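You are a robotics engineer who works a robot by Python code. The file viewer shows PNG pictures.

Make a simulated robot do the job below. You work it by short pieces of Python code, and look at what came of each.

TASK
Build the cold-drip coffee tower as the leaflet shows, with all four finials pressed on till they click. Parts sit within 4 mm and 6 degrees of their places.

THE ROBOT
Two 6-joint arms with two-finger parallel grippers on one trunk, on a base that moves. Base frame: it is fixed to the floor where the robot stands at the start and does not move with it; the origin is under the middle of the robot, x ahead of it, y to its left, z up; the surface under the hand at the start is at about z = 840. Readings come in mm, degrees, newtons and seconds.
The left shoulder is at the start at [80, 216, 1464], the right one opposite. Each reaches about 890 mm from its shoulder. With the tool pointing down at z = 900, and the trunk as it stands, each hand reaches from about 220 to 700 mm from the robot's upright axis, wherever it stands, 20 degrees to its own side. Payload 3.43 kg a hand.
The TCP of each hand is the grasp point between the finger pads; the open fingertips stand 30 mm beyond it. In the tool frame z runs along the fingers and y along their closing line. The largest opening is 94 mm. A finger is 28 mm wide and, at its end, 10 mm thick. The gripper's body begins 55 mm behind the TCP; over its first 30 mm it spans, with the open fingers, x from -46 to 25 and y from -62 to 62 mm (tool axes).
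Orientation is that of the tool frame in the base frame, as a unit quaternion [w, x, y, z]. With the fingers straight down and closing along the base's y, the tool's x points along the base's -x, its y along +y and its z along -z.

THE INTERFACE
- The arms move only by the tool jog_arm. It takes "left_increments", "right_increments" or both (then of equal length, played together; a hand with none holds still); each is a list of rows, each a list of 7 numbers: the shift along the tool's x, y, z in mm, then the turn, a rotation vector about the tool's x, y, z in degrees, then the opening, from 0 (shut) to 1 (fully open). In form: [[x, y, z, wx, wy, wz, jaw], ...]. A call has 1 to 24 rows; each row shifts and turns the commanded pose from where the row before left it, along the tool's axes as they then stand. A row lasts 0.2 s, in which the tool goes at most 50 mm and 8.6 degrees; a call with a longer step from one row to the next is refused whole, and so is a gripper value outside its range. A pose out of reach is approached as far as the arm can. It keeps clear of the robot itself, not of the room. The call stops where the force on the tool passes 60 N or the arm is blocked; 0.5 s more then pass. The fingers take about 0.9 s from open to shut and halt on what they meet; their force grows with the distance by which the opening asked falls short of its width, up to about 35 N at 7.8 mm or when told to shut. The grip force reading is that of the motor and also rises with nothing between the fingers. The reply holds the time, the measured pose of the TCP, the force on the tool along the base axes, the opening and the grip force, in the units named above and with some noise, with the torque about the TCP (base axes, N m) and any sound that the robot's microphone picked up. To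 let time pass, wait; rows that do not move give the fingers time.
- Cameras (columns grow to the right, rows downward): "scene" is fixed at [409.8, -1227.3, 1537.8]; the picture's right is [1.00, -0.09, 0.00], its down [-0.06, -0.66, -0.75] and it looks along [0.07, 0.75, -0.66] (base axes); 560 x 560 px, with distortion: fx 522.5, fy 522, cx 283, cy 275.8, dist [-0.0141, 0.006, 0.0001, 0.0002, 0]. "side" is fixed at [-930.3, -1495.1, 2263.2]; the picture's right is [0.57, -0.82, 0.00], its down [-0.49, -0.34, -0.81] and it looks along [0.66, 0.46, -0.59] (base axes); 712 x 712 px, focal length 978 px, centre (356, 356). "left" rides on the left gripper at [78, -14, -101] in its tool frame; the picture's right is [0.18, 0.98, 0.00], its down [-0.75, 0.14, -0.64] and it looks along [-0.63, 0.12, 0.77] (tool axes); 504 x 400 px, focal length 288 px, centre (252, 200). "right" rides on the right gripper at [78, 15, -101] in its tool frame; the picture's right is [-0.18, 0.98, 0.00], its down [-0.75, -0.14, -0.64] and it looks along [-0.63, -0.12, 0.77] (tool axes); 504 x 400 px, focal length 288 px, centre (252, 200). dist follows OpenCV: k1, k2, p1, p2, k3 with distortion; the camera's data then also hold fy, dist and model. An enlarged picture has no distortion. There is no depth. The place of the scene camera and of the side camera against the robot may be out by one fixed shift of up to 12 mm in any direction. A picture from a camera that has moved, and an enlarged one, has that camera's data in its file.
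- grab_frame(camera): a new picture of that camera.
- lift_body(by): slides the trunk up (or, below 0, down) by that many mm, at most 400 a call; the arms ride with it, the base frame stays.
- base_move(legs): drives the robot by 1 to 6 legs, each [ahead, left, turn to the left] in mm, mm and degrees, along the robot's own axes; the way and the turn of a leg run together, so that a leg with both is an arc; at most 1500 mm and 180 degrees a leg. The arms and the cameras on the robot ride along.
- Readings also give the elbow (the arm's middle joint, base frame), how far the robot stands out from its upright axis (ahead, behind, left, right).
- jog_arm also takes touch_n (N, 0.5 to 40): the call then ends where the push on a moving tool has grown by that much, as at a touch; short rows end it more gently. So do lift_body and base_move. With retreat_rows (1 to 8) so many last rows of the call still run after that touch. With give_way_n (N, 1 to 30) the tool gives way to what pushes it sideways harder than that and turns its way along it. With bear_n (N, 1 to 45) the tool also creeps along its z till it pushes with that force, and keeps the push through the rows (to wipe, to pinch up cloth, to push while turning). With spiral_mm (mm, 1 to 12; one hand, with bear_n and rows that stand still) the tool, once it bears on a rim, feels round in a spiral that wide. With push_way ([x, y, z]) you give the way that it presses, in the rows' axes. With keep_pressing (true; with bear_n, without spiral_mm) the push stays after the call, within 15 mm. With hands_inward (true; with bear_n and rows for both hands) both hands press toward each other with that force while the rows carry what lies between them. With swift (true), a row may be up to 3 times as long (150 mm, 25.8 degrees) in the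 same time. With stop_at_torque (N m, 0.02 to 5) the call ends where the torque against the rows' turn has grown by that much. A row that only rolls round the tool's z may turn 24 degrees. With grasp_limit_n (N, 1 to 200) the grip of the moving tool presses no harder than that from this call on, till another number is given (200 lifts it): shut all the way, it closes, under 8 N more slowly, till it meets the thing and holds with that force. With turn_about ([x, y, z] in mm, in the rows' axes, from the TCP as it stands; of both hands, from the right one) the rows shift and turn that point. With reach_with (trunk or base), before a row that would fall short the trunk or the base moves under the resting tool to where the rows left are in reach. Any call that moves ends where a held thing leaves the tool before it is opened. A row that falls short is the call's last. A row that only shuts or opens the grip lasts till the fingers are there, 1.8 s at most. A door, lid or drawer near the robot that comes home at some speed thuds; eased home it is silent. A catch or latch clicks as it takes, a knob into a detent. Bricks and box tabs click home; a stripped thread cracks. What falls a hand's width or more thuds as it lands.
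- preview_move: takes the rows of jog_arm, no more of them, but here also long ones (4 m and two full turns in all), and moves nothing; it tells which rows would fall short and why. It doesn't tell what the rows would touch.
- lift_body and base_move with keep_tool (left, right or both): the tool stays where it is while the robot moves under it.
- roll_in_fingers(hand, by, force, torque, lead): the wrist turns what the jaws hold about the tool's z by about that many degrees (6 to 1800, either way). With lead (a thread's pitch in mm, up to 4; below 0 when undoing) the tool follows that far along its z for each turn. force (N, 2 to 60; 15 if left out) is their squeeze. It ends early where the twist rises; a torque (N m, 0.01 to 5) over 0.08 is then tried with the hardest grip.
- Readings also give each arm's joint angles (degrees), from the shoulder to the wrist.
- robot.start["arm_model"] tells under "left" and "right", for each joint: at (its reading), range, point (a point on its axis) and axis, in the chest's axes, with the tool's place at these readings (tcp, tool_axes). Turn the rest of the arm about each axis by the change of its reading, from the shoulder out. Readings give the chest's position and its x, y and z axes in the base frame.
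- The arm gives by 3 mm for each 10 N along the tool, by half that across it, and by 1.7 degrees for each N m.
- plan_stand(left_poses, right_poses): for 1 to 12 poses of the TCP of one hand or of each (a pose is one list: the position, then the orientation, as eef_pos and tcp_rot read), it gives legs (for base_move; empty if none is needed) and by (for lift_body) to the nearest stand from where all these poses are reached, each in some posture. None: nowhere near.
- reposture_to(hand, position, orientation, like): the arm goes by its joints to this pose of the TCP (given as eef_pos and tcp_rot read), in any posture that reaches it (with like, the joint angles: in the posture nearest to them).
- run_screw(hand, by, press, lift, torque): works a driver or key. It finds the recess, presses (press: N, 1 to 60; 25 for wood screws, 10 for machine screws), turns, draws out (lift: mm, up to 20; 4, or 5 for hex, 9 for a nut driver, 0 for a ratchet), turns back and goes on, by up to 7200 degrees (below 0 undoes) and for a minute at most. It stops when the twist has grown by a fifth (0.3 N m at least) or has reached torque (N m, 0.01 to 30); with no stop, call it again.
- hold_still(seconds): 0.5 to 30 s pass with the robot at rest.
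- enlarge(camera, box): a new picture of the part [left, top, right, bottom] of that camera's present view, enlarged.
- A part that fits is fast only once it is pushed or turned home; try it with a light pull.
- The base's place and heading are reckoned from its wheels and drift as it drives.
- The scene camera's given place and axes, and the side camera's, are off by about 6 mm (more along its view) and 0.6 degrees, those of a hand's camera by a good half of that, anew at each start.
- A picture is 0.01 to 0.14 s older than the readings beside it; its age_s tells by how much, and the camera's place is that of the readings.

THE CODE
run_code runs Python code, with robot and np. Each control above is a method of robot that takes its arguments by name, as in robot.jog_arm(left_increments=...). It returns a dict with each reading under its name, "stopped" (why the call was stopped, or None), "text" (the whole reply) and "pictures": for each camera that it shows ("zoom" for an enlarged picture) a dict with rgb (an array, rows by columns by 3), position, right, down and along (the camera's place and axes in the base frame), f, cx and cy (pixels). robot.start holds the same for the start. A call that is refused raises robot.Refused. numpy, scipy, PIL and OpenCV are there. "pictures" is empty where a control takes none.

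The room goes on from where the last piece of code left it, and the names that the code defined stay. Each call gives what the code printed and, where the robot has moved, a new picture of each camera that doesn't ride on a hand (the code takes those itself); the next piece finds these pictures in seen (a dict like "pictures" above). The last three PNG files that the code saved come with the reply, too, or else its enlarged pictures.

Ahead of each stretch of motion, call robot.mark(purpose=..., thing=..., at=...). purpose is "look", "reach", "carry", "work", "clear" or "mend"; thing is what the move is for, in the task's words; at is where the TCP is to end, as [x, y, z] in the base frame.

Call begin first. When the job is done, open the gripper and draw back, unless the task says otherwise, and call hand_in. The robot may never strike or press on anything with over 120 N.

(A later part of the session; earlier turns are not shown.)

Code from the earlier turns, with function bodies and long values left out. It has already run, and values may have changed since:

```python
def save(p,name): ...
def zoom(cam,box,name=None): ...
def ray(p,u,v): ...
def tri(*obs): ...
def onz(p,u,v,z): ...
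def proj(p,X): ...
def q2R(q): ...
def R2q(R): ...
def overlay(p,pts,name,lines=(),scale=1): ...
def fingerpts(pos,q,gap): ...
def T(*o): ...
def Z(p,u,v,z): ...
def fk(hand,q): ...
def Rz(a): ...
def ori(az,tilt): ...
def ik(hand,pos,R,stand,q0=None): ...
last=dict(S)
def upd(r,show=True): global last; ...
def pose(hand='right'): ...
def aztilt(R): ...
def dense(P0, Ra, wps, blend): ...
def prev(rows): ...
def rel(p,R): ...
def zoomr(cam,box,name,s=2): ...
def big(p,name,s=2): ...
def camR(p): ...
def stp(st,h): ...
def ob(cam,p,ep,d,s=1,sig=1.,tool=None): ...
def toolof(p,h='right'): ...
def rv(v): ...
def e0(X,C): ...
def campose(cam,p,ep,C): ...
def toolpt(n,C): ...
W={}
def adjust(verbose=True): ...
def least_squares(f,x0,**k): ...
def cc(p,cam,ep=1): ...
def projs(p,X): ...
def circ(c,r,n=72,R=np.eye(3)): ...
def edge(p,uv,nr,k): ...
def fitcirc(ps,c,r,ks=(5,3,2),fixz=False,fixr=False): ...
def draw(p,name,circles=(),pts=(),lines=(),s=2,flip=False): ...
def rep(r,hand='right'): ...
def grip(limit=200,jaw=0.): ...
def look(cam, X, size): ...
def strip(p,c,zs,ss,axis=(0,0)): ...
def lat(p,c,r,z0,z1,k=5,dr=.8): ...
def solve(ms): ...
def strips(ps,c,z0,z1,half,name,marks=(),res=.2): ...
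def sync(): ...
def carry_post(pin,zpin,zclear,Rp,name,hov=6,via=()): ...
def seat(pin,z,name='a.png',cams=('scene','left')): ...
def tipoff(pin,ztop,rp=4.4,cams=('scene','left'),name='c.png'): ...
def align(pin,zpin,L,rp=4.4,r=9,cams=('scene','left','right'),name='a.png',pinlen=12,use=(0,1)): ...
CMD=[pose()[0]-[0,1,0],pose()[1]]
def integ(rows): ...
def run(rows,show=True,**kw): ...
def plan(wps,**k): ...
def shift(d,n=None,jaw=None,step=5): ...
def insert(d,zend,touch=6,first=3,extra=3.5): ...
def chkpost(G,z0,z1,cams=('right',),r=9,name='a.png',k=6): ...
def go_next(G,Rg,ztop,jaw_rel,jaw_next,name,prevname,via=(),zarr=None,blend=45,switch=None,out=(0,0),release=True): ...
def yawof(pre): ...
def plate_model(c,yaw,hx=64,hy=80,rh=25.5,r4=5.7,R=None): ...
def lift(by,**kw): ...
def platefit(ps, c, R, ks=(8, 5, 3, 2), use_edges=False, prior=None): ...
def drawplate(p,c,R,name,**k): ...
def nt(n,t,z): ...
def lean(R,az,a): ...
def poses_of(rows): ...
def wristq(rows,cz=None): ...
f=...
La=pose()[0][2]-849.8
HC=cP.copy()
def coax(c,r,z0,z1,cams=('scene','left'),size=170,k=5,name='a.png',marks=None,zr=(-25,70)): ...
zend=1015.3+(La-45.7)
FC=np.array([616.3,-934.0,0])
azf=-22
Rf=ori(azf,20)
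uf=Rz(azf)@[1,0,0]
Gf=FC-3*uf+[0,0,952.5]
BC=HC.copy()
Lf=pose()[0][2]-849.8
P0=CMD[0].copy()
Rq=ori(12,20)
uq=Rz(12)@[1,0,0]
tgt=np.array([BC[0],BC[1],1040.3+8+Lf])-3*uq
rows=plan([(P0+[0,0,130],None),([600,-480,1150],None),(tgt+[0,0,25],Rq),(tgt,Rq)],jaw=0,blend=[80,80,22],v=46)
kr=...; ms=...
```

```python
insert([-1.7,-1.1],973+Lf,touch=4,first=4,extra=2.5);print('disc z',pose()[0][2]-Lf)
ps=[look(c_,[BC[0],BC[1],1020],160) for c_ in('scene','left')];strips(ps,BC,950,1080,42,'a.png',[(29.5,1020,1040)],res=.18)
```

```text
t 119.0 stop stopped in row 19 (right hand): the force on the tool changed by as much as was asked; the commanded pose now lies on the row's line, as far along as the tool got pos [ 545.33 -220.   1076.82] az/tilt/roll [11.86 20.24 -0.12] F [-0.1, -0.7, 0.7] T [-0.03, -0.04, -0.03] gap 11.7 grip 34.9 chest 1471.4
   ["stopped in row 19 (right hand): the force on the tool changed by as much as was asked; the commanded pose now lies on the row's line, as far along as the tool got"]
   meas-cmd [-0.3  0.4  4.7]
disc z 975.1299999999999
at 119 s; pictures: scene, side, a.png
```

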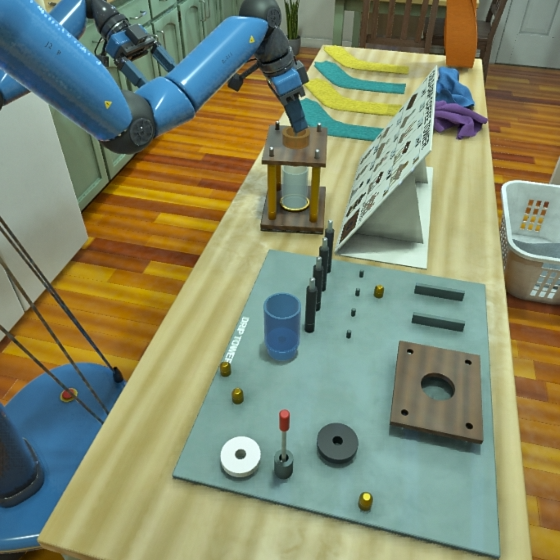

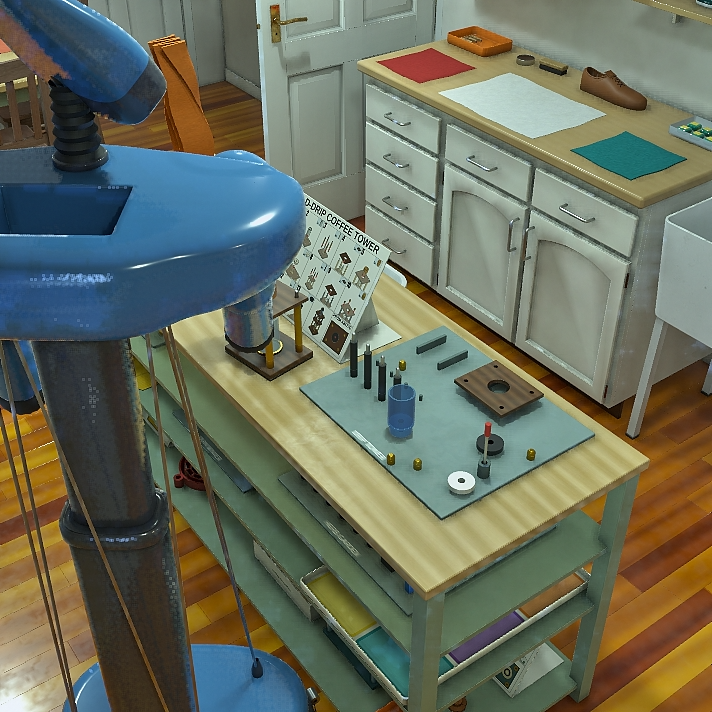

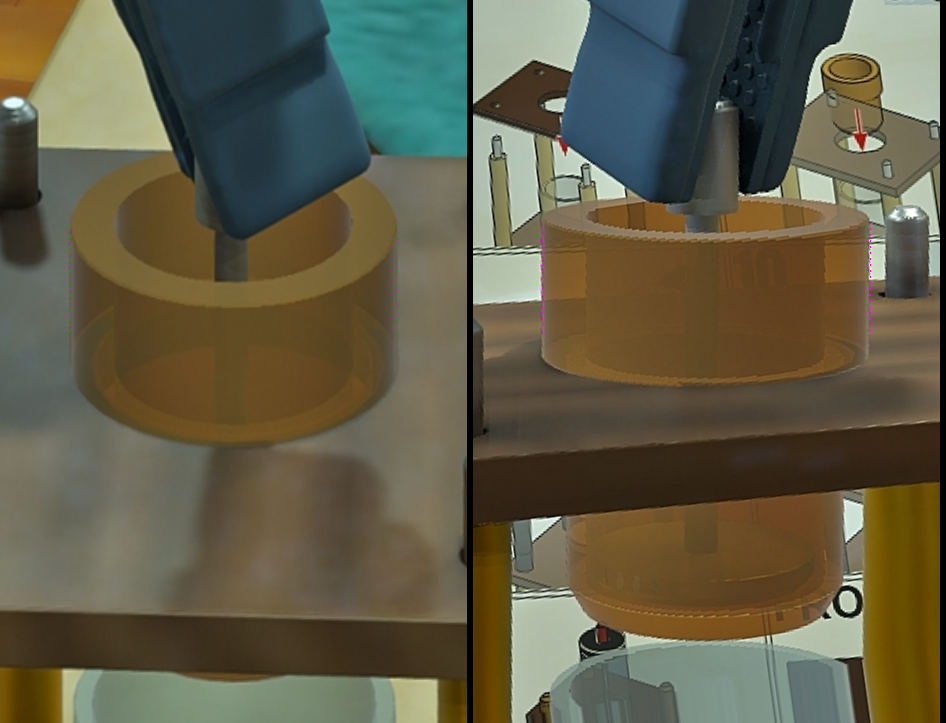

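```python
azw=-25;Rw=ori(azw,20);uw=Rz(azw)@[1,0,0];WC=np.array([400.6,-846.2,0])
Gw=WC-1*uw+[0,0,891.5]
robot.mark(purpose='clear',thing='filter with stem',at=[545,-220,1120])
run([[0,0,0,0,0,0,.33]]);CMD[0][2]=pose()[0][2];P0=CMD[0].copy()
rows=plan([([P0[0],P0[1],1125],None),([490,-480,1075],ori(0,26)),(Gw+[-4,8,125],Rw),(Gw,Rw)],jaw=.33,blend=[28,90,70],v=46)
for i,r_ in enumerate(rows): r_[6]=.33 if i<6 else .84
print(wristq(rows))
if 'every row' in prev(rows):
    robot.mark(purpose='reach',thing='white disc',at=[float(x) for x in Gw])
    run(rows)
    kr=look('right',[*WC[:2],865],120);f=fitcirc([kr],[*WC[:2],869.3],28,ks=(12,6,3),fixz=True,fixr=True);print(f,f[0][:2]-pose()[0][:2])
    draw(kr,'a.png',[f[0]],flip=True)
    ps,ms=coax(BC,6.5,1045,1058,marks=[(6.5,1042,1063),(29.5,1020,1040)],zr=(-35,30),name='b.png')
```

```text
t 119.7 stop None pos [ 543.88 -219.12 1077.21] az/tilt/roll [11.84 20.23 -0.13] F [-0.5, 0.6, 0.0] T [0.01, 0.0, 0.04] gap 30.7 grip 0.0 chest 1471.4
   meas-cmd [-1.6  1.1  0.4]
[(-98, 0.0), (-101, 0.0), (-104, 0.0), (-105, 0.0), (-105, 0.0), (-104, 0.0), (-102, 0.0), (-100, 0.0), (-99, 0.0), (-98, 0.0), (-98, 0.0), (-97, 0.0), (-97, 0.0), (-97, 0.0), (-96, 0.0), (-94, 0.0), (-88, 0.0), (-82, 0.0), (-78, 0.0), (-75, 0.0), (-74, 0.0)]
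21 rows: every row is in reach
t 124.4 stop None pos [ 401.16 -843.75  887.16] az/tilt/roll [-24.82  20.01   0.26] F [-0.8, 0.1, 0.5] T [0.05, 0.02, 0.03] gap 79.3 grip 0.0 chest 1471.3
   meas-cmd [ 1.5  2.  -4.3]
(array([ 400.5 , -844.8 ,  869.3 ,   27.81]), 0.25) [-0.66 -1.05]
lateral [(-0.35, 6.6), (-0.45, 6.5)]
Traceback (most recent call last):
  File "code62", line 13, in <module>
    ps,ms=coax(BC,6.5,1045,1058,marks=[(6.5,1042,1063),(29.5,1020,1040)],zr=(-35,30),name='b.png')
          ~~~~^^^^^^^^^^^^^^^^^^^^^^^^^^^^^^^^^^^^^^^^^^^^^^^^^^^^^^^^^^^^^^^^^^^^^^^^^^^^^^^^^^^^
  File "code57", line 10, in coax
    strips(ps,c,z0+zr[0],z0+zr[1],r+16,name,marks or [(r,z0,z1)],res=.16);return ps,ms
    ~~~~~~^^^^^^^^^^^^^^^^^^^^^^^^^^^^^^^^^^^^^^^^^^^^^^^^^^^^^^^^^^^^^^^
  File "code32", line 21, in strips
    j=int(round((s+half)/res));m=(zs>=za)&(zs<=zb_)&(np.arange(len(zs))%6<2);I[m,j]=(255,0,255)
                                                                             ~^^^^^
IndexError: index 325 is out of bounds for axis 1 with size 282
at 124 s; pictures: scene, side, a.png
```

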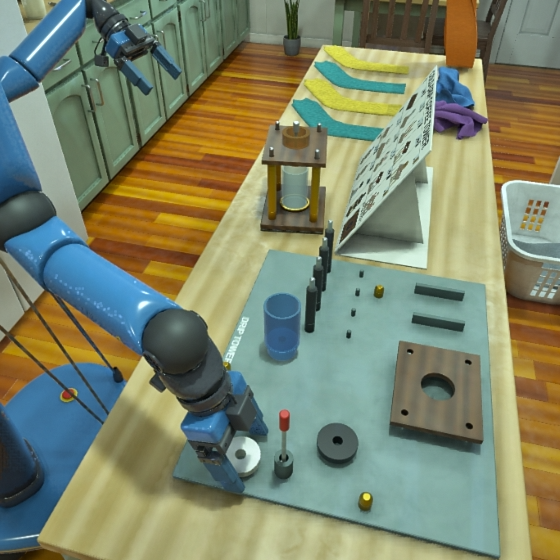

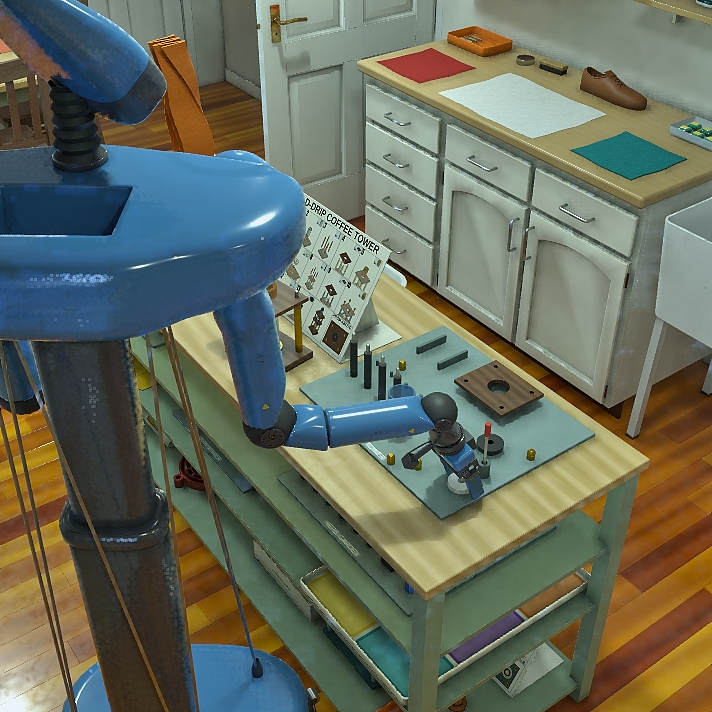

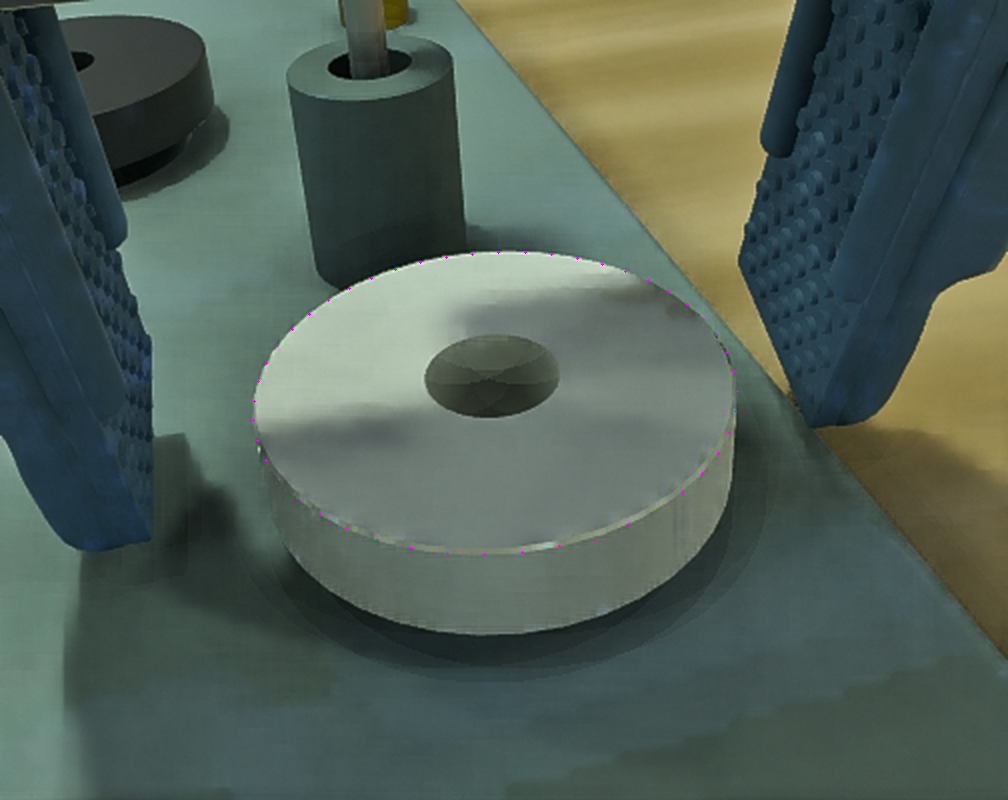

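```python
for z in (855,856,857,858,859): print(z,(np.array([1008,800])-2*projs(kr,np.array([*f[0][:2],z])-28*(lambda v:np.r_[v/np.linalg.norm(v),0])(f[0][:2]-kr['position'][:2]))).round())
P,R_=pose();print('lowest fingertip',(P+R_@[13.6,0,30])[2])
kd=look('side',[*WC[:2],875],130);draw(kd,'a.png',[[*WC[:2],869.3,28],[*WC[:2],857,28]],[P+R_@[x,-39.6-t,30] for x in(-13.6,13.6) for t in(0,)],s=1)
```

```text
855 [511. 656.]
856 [510. 650.]
857 [510. 643.]
858 [509. 636.]
859 [509. 629.]
lowest fingertip 854.3175318960987
at 124 s; pictures: a.png
```

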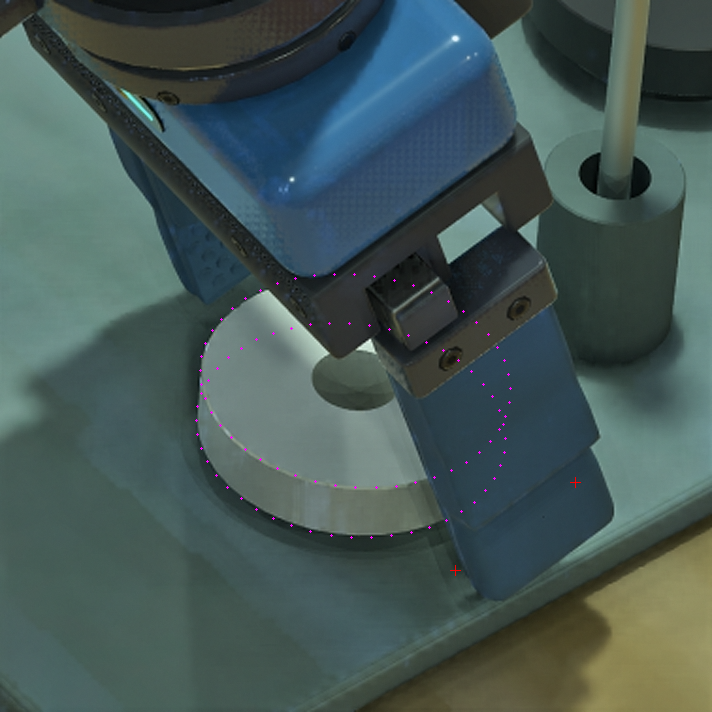

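```python
CMD[0][2]=pose()[0][2]
robot.mark(purpose='reach',thing='white disc',at=[float(x) for x in Gw])
run(shift([-1.6,-.6,4.2],n=2,jaw=.68)+[[0,0,0,0,0,0,0]],grasp_limit_n=28)
kr=look('right',[*WC[:2],865],120);f=fitcirc([kr],[*WC[:2],869.3],27.9,ks=(12,6,3),fixr=True);print(f,f[0][:3]-pose()[0])
draw(kr,'a.png',[f[0]],flip=True)
```

```text
t 125.6 stop None pos [ 399.13 -845.02  892.26] az/tilt/roll [-24.75  20.1    0.12] F [-0.2, 0.5, 0.4] T [-0.02, -0.01, -0.01] gap 54.3 grip 20.6 chest 1471.3
   meas-cmd [-0.4 -0.7  0.9]
(array([ 400.61, -845.92,  869.35,   27.9 ]), 0.32) [  1.48  -0.9  -22.91]
at 126 s; pictures: scene, side, a.png
```

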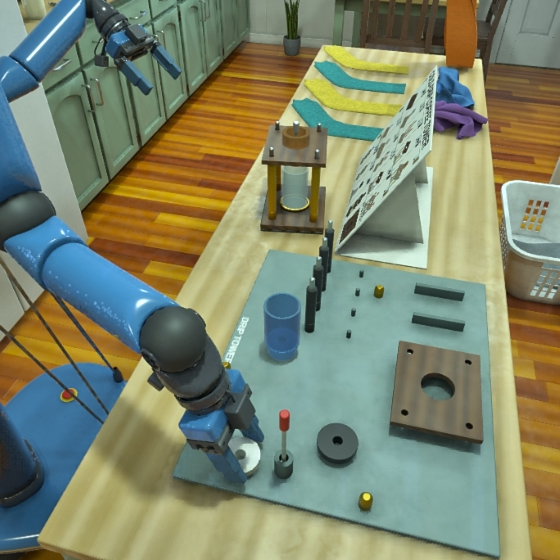

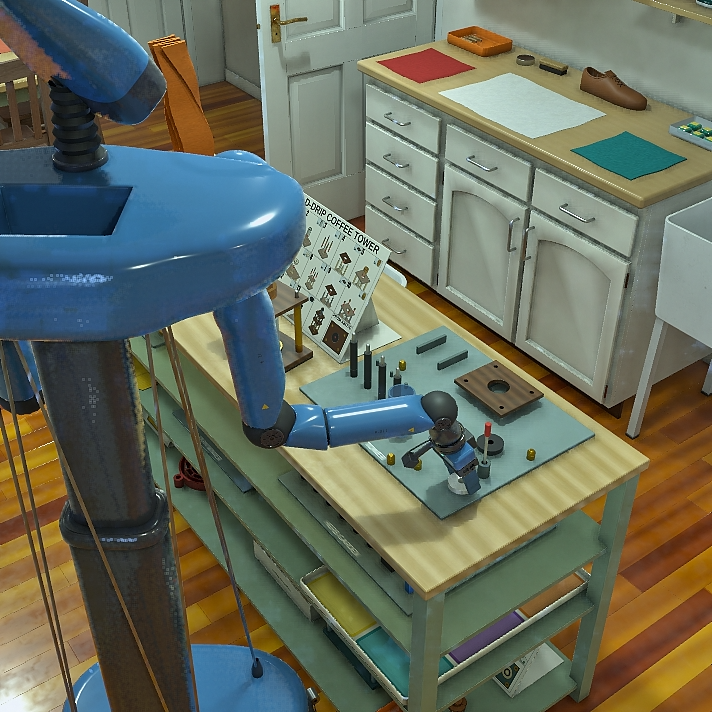

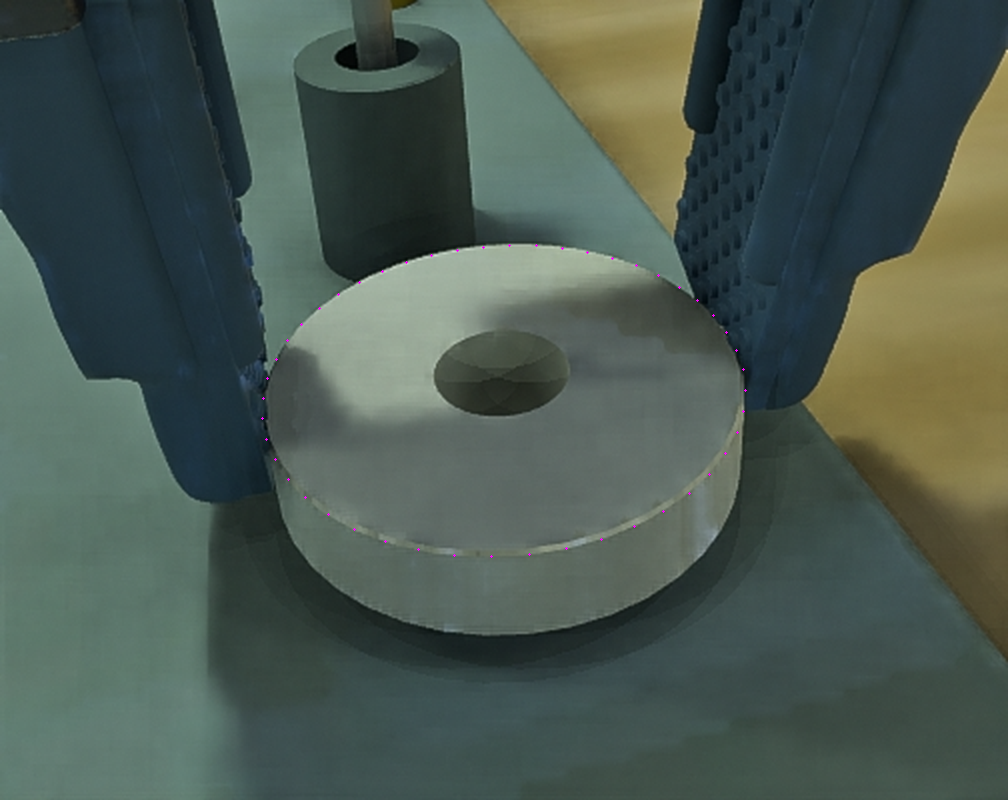

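```python
Lw=pose()[0][2]-849.9;P0=CMD[0].copy();Rq=ori(12,20)
KC=BC.copy();KC[:2]+=[-.25,.6]
tgt=np.array([KC[0],KC[1],1063.8+7+Lw])-1.7*uq
rows=plan([(P0+[-5,5,145],None),([530,-500,1075],None),(tgt+[0,0,24],Rq),(tgt,Rq)],jaw=0,blend=[60,90,22],v=44)
print(wristq(rows));print(np.array([p for p,_ in poses_of(rows)]).round())
if 'every row' in prev(rows):
    robot.mark(purpose='carry',thing='white disc',at=[float(KC[0]),float(KC[1]),1075.])
    run(rows);zb_=pose()[0][2]-Lw
    ps=[look(c_,[KC[0],KC[1],1065],140) for c_ in('scene','left')]
    kn=[lat(p,KC,6.5,1047,1056,dr=.3) for p in ps];ds=[lat(p,KC,27.9,zb_+9,zb_+18,dr=.3) for p in ps];print([(round(a[0],2),round(b[0],2)) for a,b in zip(kn,ds)])
    strips(ps,KC,1020,zb_+45,40,'a.png',[(6.5,1042,1063),(27.9,zb_+7.6,zb_+19.4),(29.5,1020,1040),(20.5,zb_,zb_+7)],res=.15)
    kr=look('right',[KC[0],KC[1],zb_+10],120);f=fitcirc([kr],[*KC[:2],zb_+19.4],27.9,ks=(14,6,3),fixr=True,fixz=True);print(f,f[0][:3]-pose()[0],f[0][:2]-KC[:2]);draw(kr,'b.png',[f[0],[*BC[:2],1040.3,29.5]],flip=True)
```

```text
[(-75, 0.0), (-79, 0.0), (-86, 0.0), (-94, 0.0), (-100, 0.0), (-101, 0.0), (-102, 0.0), (-102, 0.0), (-103, 0.0), (-104, 0.0), (-104, 0.0), (-105, 0.0), (-106, 0.0), (-106, 0.0), (-107, 0.0), (-108, 0.0), (-108, 0.0), (-107, 0.0), (-106, 0.0), (-105, 0.0), (-103, 0.0), (-102, 0.0)]
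[[ 399. -844.  900.]
 [ 398. -843.  922.]
 [ 397. -842.  957.]
 [ 397. -838. 1000.]
 [ 405. -814. 1033.]
 [ 420. -776. 1044.]
 [ 436. -736. 1048.]
 [ 452. -697. 1053.]
 [ 467. -657. 1057.]
 [ 483. -617. 1062.]
 [ 499. -577. 1066.]
 [ 513. -537. 1072.]
 [ 524. -496. 1078.]
 [ 531. -454. 1086.]
 [ 535. -412. 1094.]
 [ 537. -371. 1104.]
 [ 539. -329. 1113.]
 [ 542. -287. 1122.]
 [ 543. -253. 1130.]
 [ 545. -228. 1132.]
 [ 545. -220. 1120.]
 [ 545. -220. 1113.]]
22 rows: every row is in reach
t 130.3 stop None pos [ 546.12 -220.37 1116.58] az/tilt/roll [11.86 19.64 -0.01] F [0.5, -0.3, -0.9] T [0.0, 0.01, 0.02] gap 54.2 grip 27.4 chest 1471.3
   meas-cmd [ 1.  -0.3  3.4]
[(np.float64(-0.05), np.float64(-0.2)), (np.float64(0.1), np.float64(0.85))]
(array([ 547.03, -220.22, 1093.62,   27.9 ]), 0.59) [  0.91   0.15 -22.96] [ 0.24200386 -0.50273799]
at 130 s; pictures: scene, side, a.png, b.png
```

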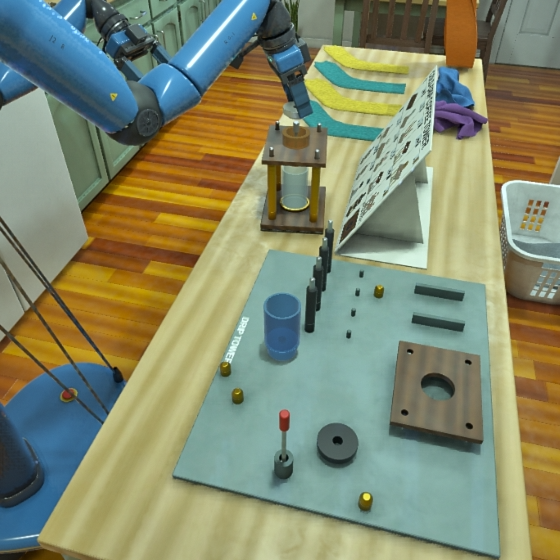

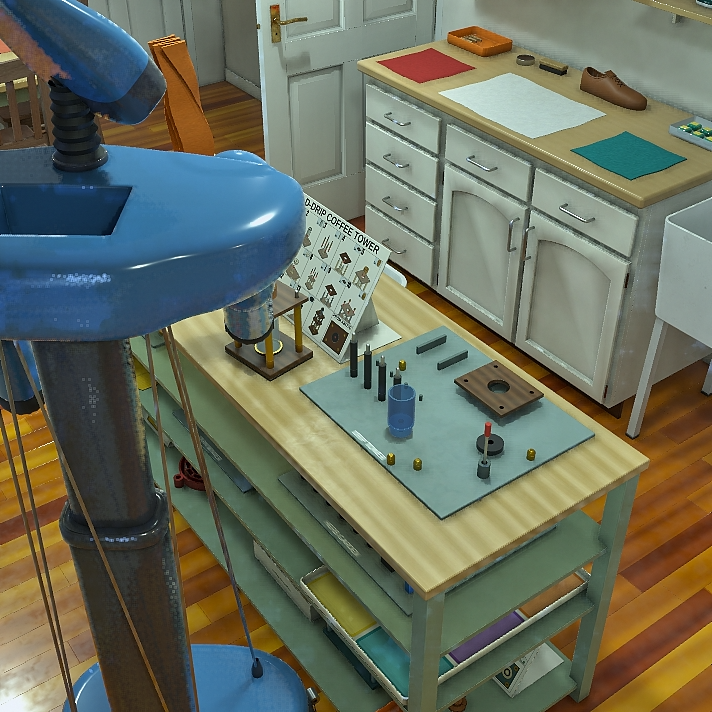

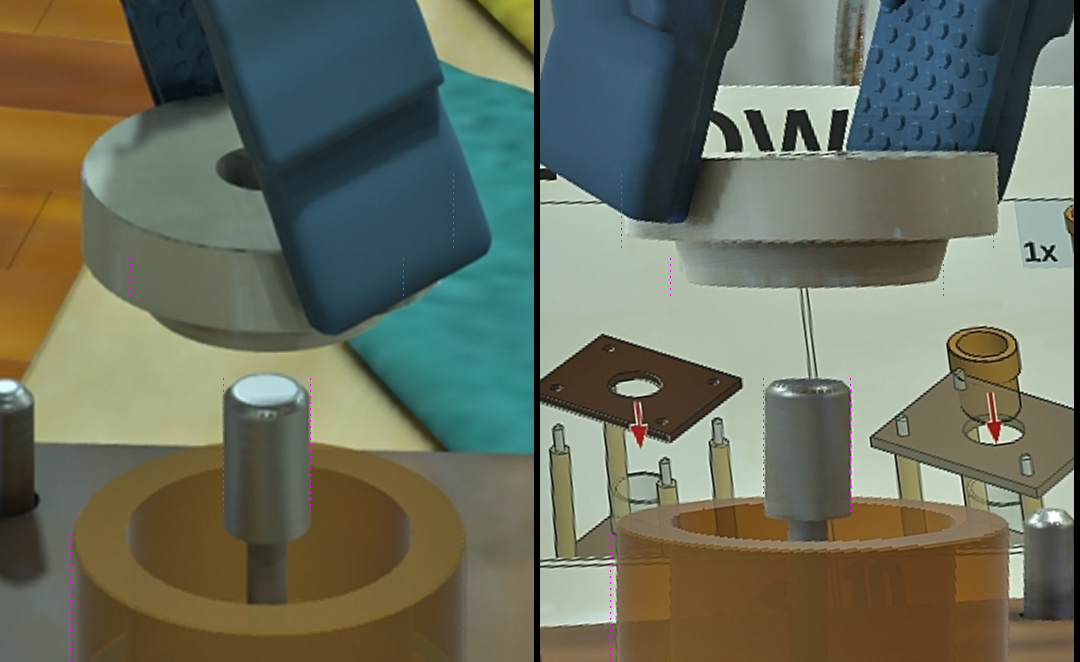

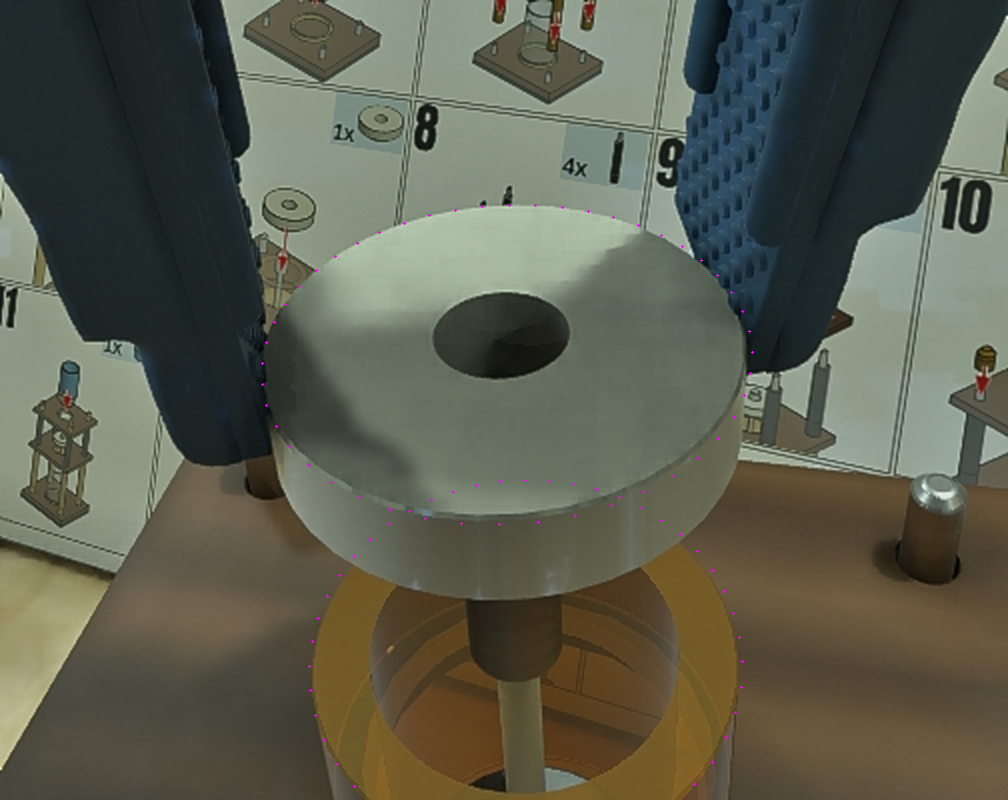

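```python
insert([0.05,-.4],1075,touch=4,first=5,extra=2.5);print('rim z',pose()[0][2]-34.8)
ps=[look(c_,[BC[0],BC[1],1040],140) for c_ in('scene','left')];strips(ps,BC,1005,1085,42,'a.png',[(29.5,1020,1040)],res=.16)
```

```text
t 133.2 stop stopped in row 11 (right hand): the force on the tool changed by as much as was asked; the commanded pose now lies on the row's line, as far along as the tool got pos [ 545.96 -220.96 1075.56] az/tilt/roll [11.78 19.89  0.13] F [0.2, 0.6, 0.8] T [0.0, 0.01, -0.02] gap 54.2 grip 27.2 chest 1471.3
   ["stopped in row 11 (right hand): the force on the tool changed by as much as was asked; the commanded pose now lies on the row's line, as far along as the tool got"]
   meas-cmd [ 0.6 -1.2  5.6]
rim z 1040.76
at 133 s; pictures: scene, side, a.png
```

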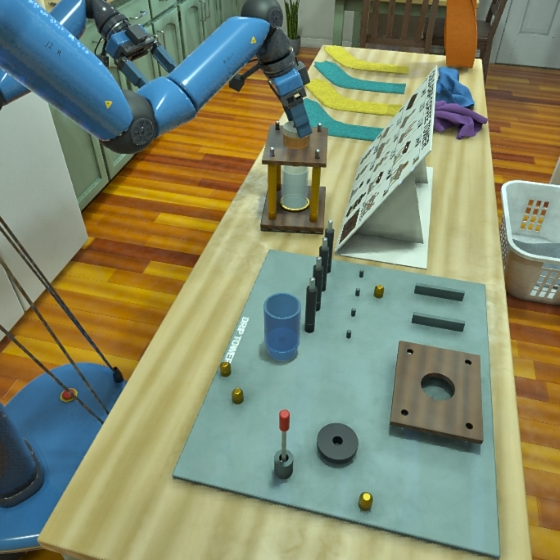

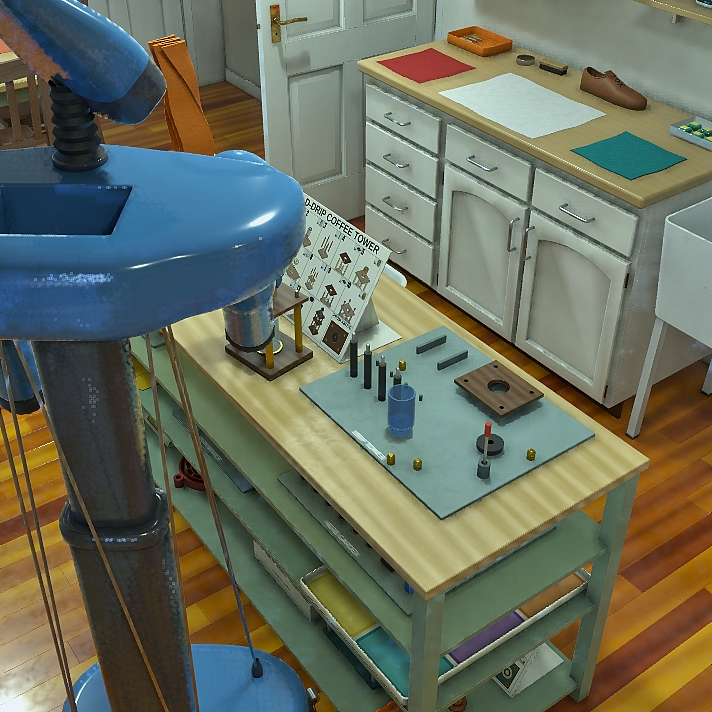

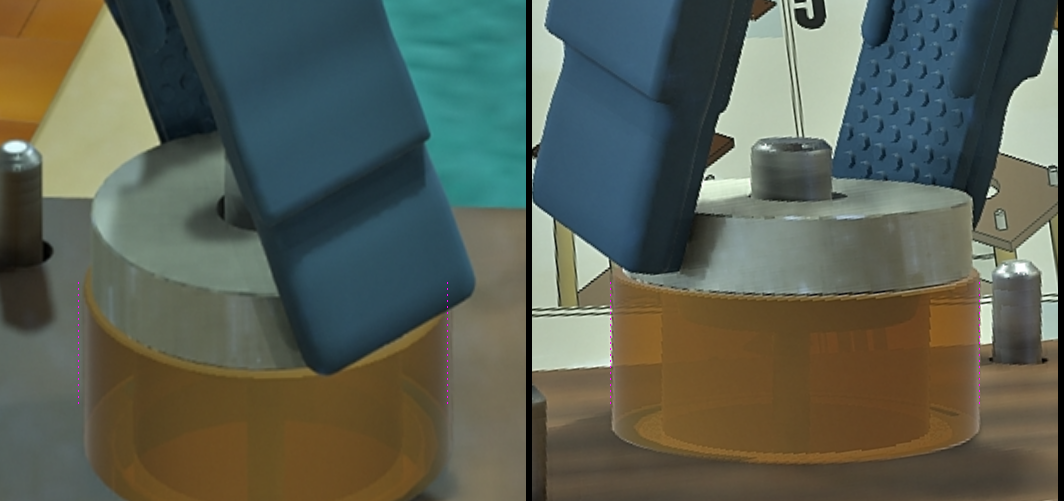

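```python
Rb=ori(30,28);G=np.array([*W['b1'][:2],948])
go_next(G,Rb,1125,.75,.47,'black post 1','white disc',zarr=1070,blend=[30,50],switch=6)
ms=chkpost(G,885,910)
def pins_at(z0,z1,cams=('scene','left')):
    out={}
    for k in('NL','FL','FR','NR'):
        ps=[look(c_,[W[k][0],W[k][1],z1],120) for c_ in cams];ms=[lat(p,W[k],4.45,z0,z1,k=3.5,dr=.25) for p in ps];out[k]=solve(ms)[0];print(k,[round(float(m[0]),2) for m in ms],out[k])
    return out
po=pins_at(1020,1029)
```

```text
t 133.9 stop None pos [ 546.36 -221.23 1075.42] az/tilt/roll [11.76 19.79  0.12] F [-0.1, 0.6, 0.0] T [0.04, -0.03, 0.03] gap 70.1 grip 0.1 chest 1471.3
   meas-cmd [ 0.7 -0.9 -0.1]
13 rows: every row is in reach
t 137.6 stop None pos [ 585.67 -447.09  947.64] az/tilt/roll [30.24 27.76  0.24] F [-0.5, 0.5, -0.6] T [0.01, -0.02, 0.0] gap 43.9 grip 0.1 chest 1471.3
   meas-cmd [-0.2  1.9 -0.4]
post lateral, radius [(-1.55, 8.8)] hand lateral [-1.86]
NL [0.05, -0.9] [0.13 0.93]
FL [-0.25, -0.55] [-0.14  0.65]
FR [0.1, -0.35] [0.16 0.32]
NR [-3.3, -0.25] [-3.08  2.92]
at 138 s; pictures: scene, side, a.png
```

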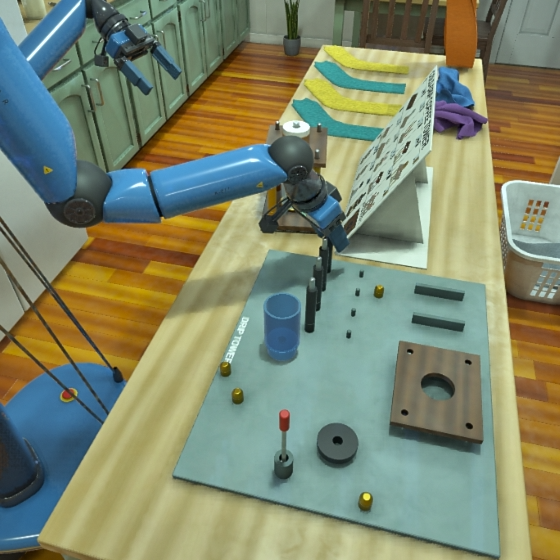

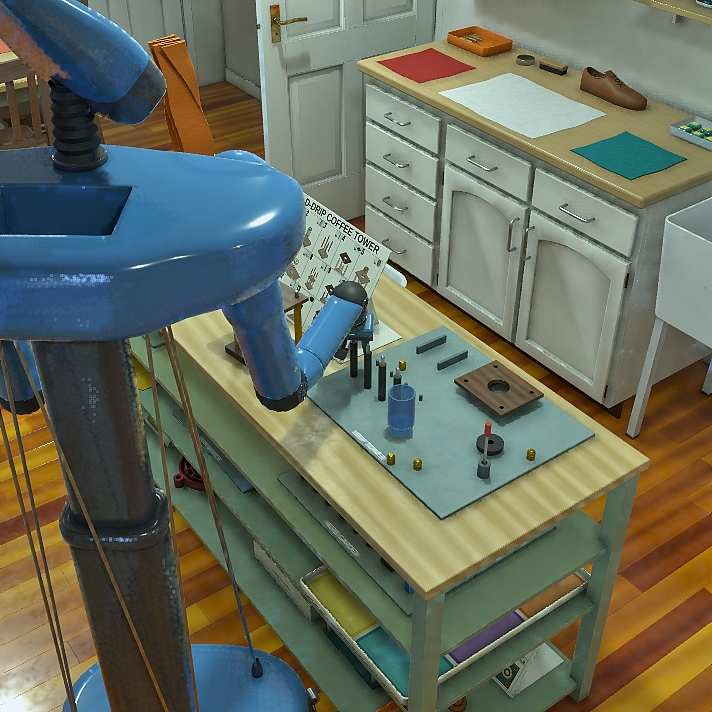

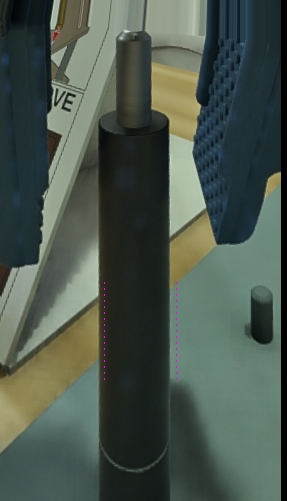

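```python
def carry_post(pin,zpin,zclear,Rp,name,hov=7,via=(),b0=70,out=(0,0)):
    P0=CMD[0].copy();L=pose()[0][2]-849.8
    tgt=np.array([pin[0],pin[1],zpin+hov+L]);zt=max(zclear+L,tgt[2]+22)
    rows=plan([([P0[0]+out[0],P0[1]+out[1],zt+6],None)]+list(via)+[([tgt[0],tgt[1],zt+6],Rp),(tgt,Rp)],jaw=0,blend=[b0]+[60]*len(via)+[25])
    t=prev(rows)
    if 'every row' not in t: print(wristq(rows));return None
    robot.mark(purpose='carry',thing=name,at=[float(pin[0]),float(pin[1]),float(tgt[2]-hov-18)])
    run(rows);return L
robot.mark(purpose='reach',thing='black post 1',at=[float(x) for x in G])
grip(200)
if 15<last['right_finger_gap']<20:
    L=carry_post(W['FL']+[0,.6,0],1033.8,1050,Rb,'black post 1')
    if L: print(L);d=align(W['FL'],1033.8,L)
```

```text
t 138.8 stop None pos [ 585.55 -447.47  947.49] az/tilt/roll [29.72 27.72  0.09] F [-0.9, 0.0, -0.8] T [-0.08, 0.0, 0.0] gap 17.2 grip 35.2 chest 1471.3
   meas-cmd [-0.3  1.1 -0.4]
16 rows: every row is in reach
t 142.6 stop None pos [ 604.07 -172.92 1138.97] az/tilt/roll [30.22 28.12  0.14] F [-0.1, 0.2, -1.1] T [-0.02, 0.02, -0.01] gap 17.2 grip 35.1 chest 1471.3
   meas-cmd [ 0.2 -1.8  0.5]
97.69000000000005
pin [(-0.15, 4.5), (-0.7, 4.5), (0.65, 4.4)] post [(1.5, 8.9), (-0.8, 8.9), (1.75, 8.8)] upper [1.35, -0.7, 1.7]
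post minus pin [ 1.58 -0.55] predicts [1.65, -0.1, 1.13] tcp minus pin [ 0.2  -1.23]
at 143 s; pictures: scene, side, a.png
```

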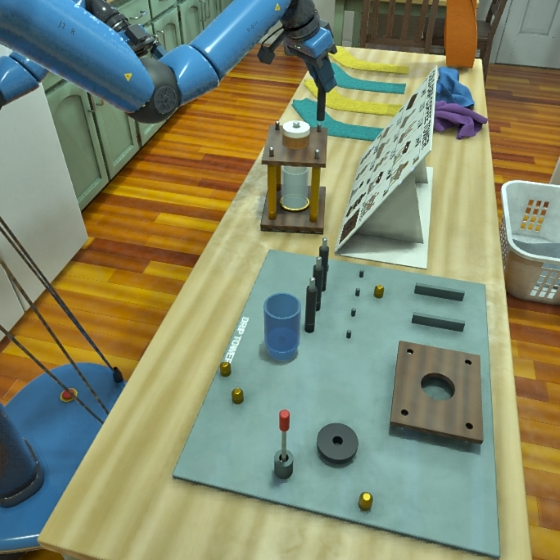

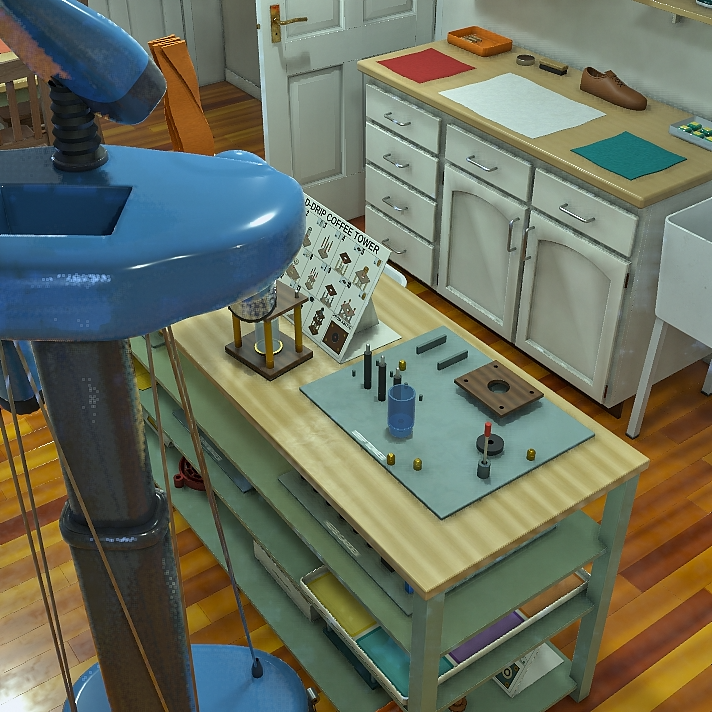

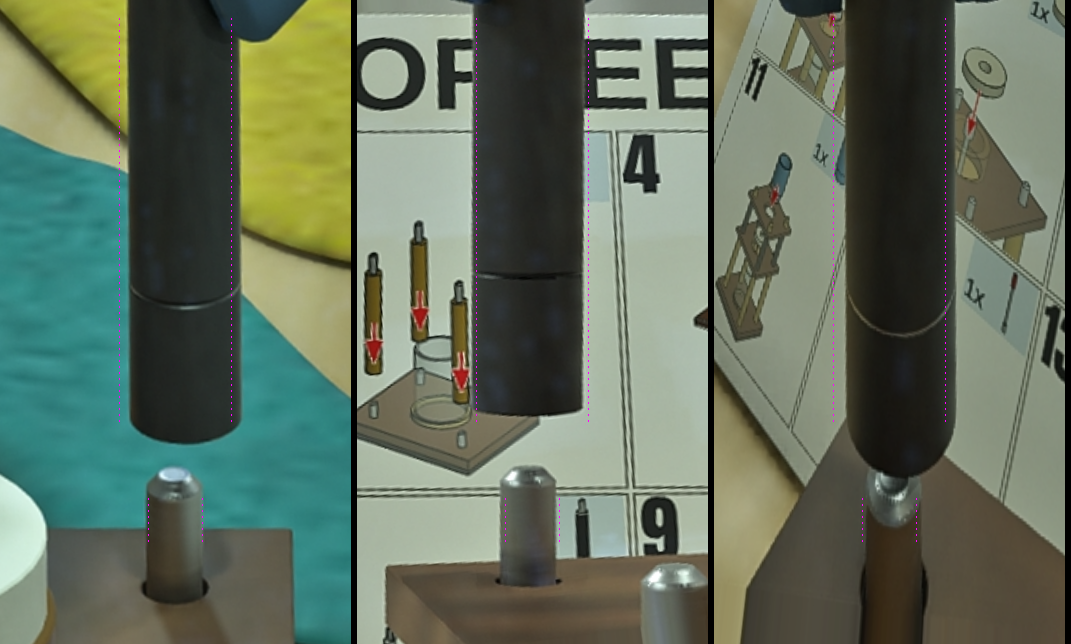

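```python
insert(d,1015.5+L,touch=5,extra=3);print('foot z',pose()[0][2]-L)
seat(W['FL'],1015.5);
```

```text
t 144.6 stop None pos [ 602.36 -171.33 1113.01] az/tilt/roll [30.15 28.29  0.13] F [0.2, -0.2, 3.5] T [-0.04, -0.03, -0.02] gap 17.2 grip 34.7 chest 1473.0
   meas-cmd [ 0.  -0.3  3.2]
foot z 1015.3199999999999
at 145 s; pictures: scene, side, a.png
```

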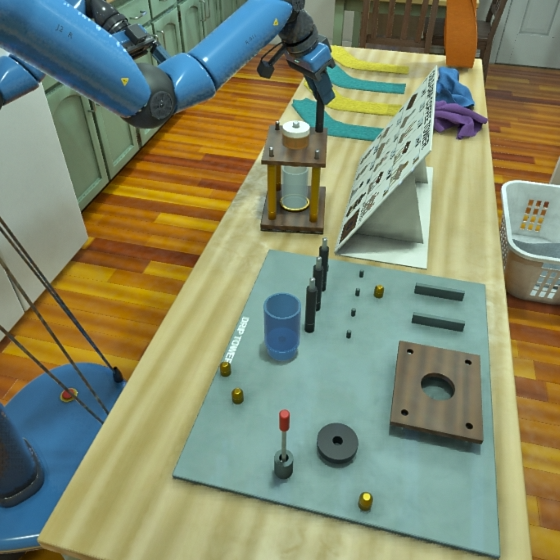

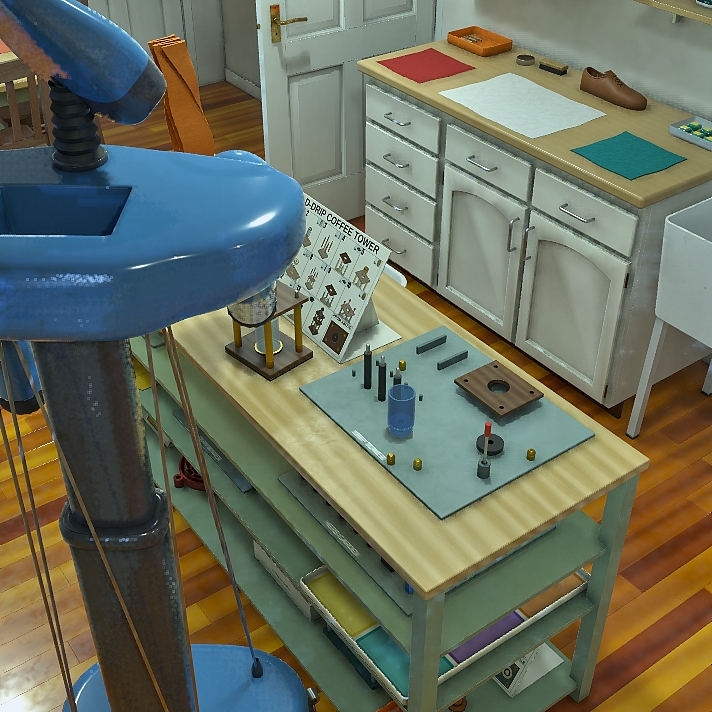

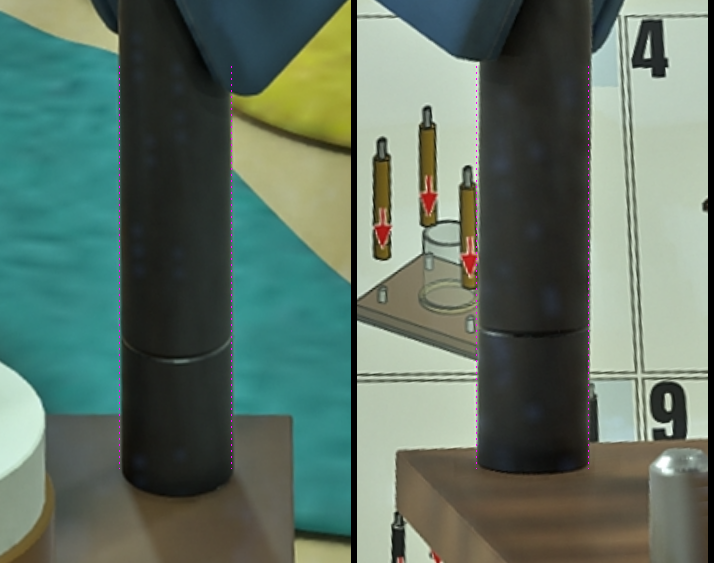

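```python
G=np.array([*W['b2'][:2],948])
go_next(G,Rb,1200,.47,.47,'black post 2','black post 1',zarr=1075,blend=[25,60],out=(-12,-7))
ms=chkpost(G,885,910)
tipoff(W['FL'],1139);
```

```text
t 145.4 stop None pos [ 602.87 -171.04 1109.39] az/tilt/roll [30.19 28.27  0.07] F [0.2, -0.1, 0.5] T [0.01, -0.02, -0.02] gap 44.0 grip 0.0 chest 1471.6
   meas-cmd [ 0.5  0.  -1.2]
17 rows: every row is in reach
t 149.2 stop None pos [ 565.06 -500.16  948.02] az/tilt/roll [29.75 28.04  0.07] F [-1.2, -0.1, 0.3] T [0.01, -0.01, 0.01] gap 44.0 grip 0.0 chest 1471.7
   meas-cmd [-2.6  0.4  0. ]
post lateral, radius [(-1.25, 8.8)] hand lateral [-1.33]
tip [(-0.25, 4.5), (-1.7, 4.8)] [0.07 1.82]
at 149 s; pictures: scene, side, a.png, c.png
```

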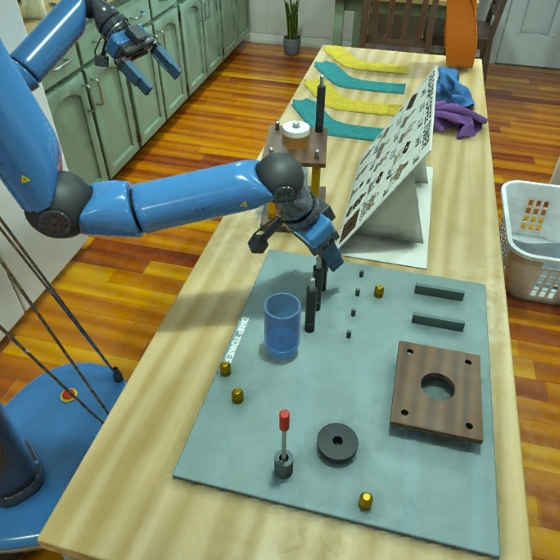

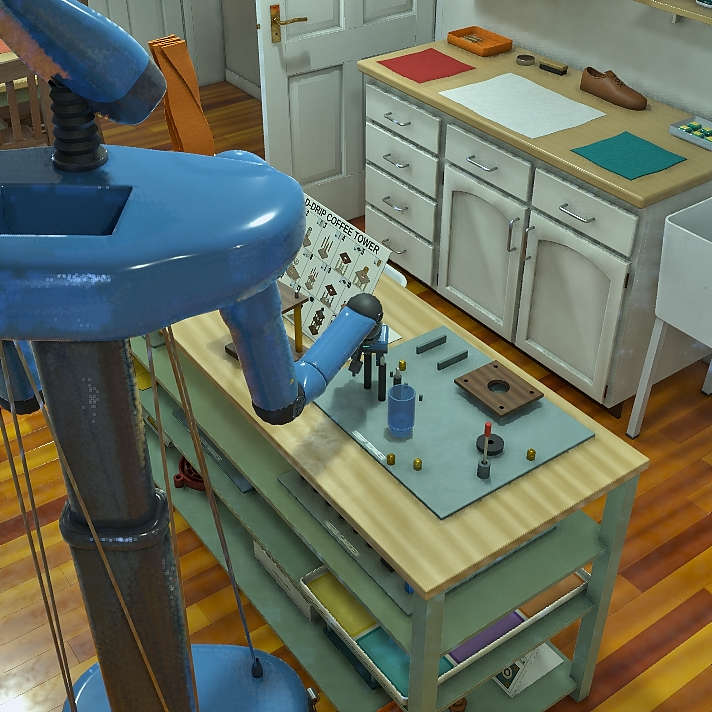

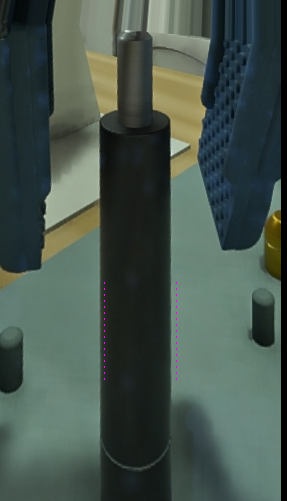

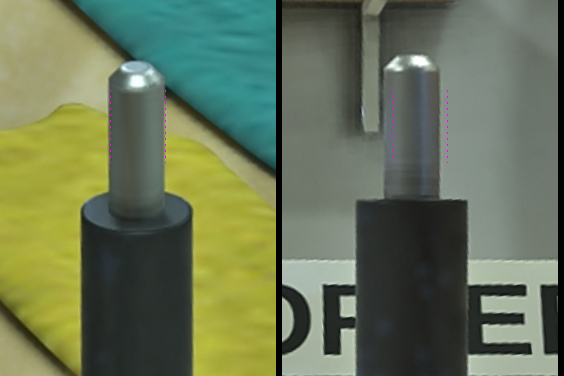

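```python
robot.mark(purpose='reach',thing='black post 2',at=[float(x) for x in G])
grip(200)
if 15<last['right_finger_gap']<20:
    L=carry_post(W['NL']+[-1,.6,0],1033.8,1070,Rb,'black post 2',b0=100)
    if L: print(L);d=align(W['NL'],1033.8,L)
```

```text
t 150.4 stop None pos [ 565.33 -499.86  949.63] az/tilt/roll [29.79 28.   -0.  ] F [0.4, 0.6, 0.8] T [-0.04, 0.03, 0.01] gap 16.9 grip 34.5 chest 1471.7
   meas-cmd [-1.7  0.6  1.6]
17 rows: every row is in reach
t 154.3 stop None pos [ 512.42 -153.71 1142.24] az/tilt/roll [29.8  28.    0.02] F [0.6, -0.1, -0.5] T [0.03, -0.03, 0.0] gap 16.9 grip 35.1 chest 1471.7
   meas-cmd [0.2 0.8 1.6]
99.83000000000004
pin [(-0.05, 4.5), (-1.7, 4.5), (-2.1, 4.5)] post [(2.25, 8.9), (-3.15, 8.9), (-1.8, 8.8)] upper [2.15, -3.2, -1.9]
post minus pin [2.35 0.48] predicts [2.3, -1.45, 0.4] tcp minus pin [-0.86  1.43]
at 154 s; pictures: scene, side, a.png
```

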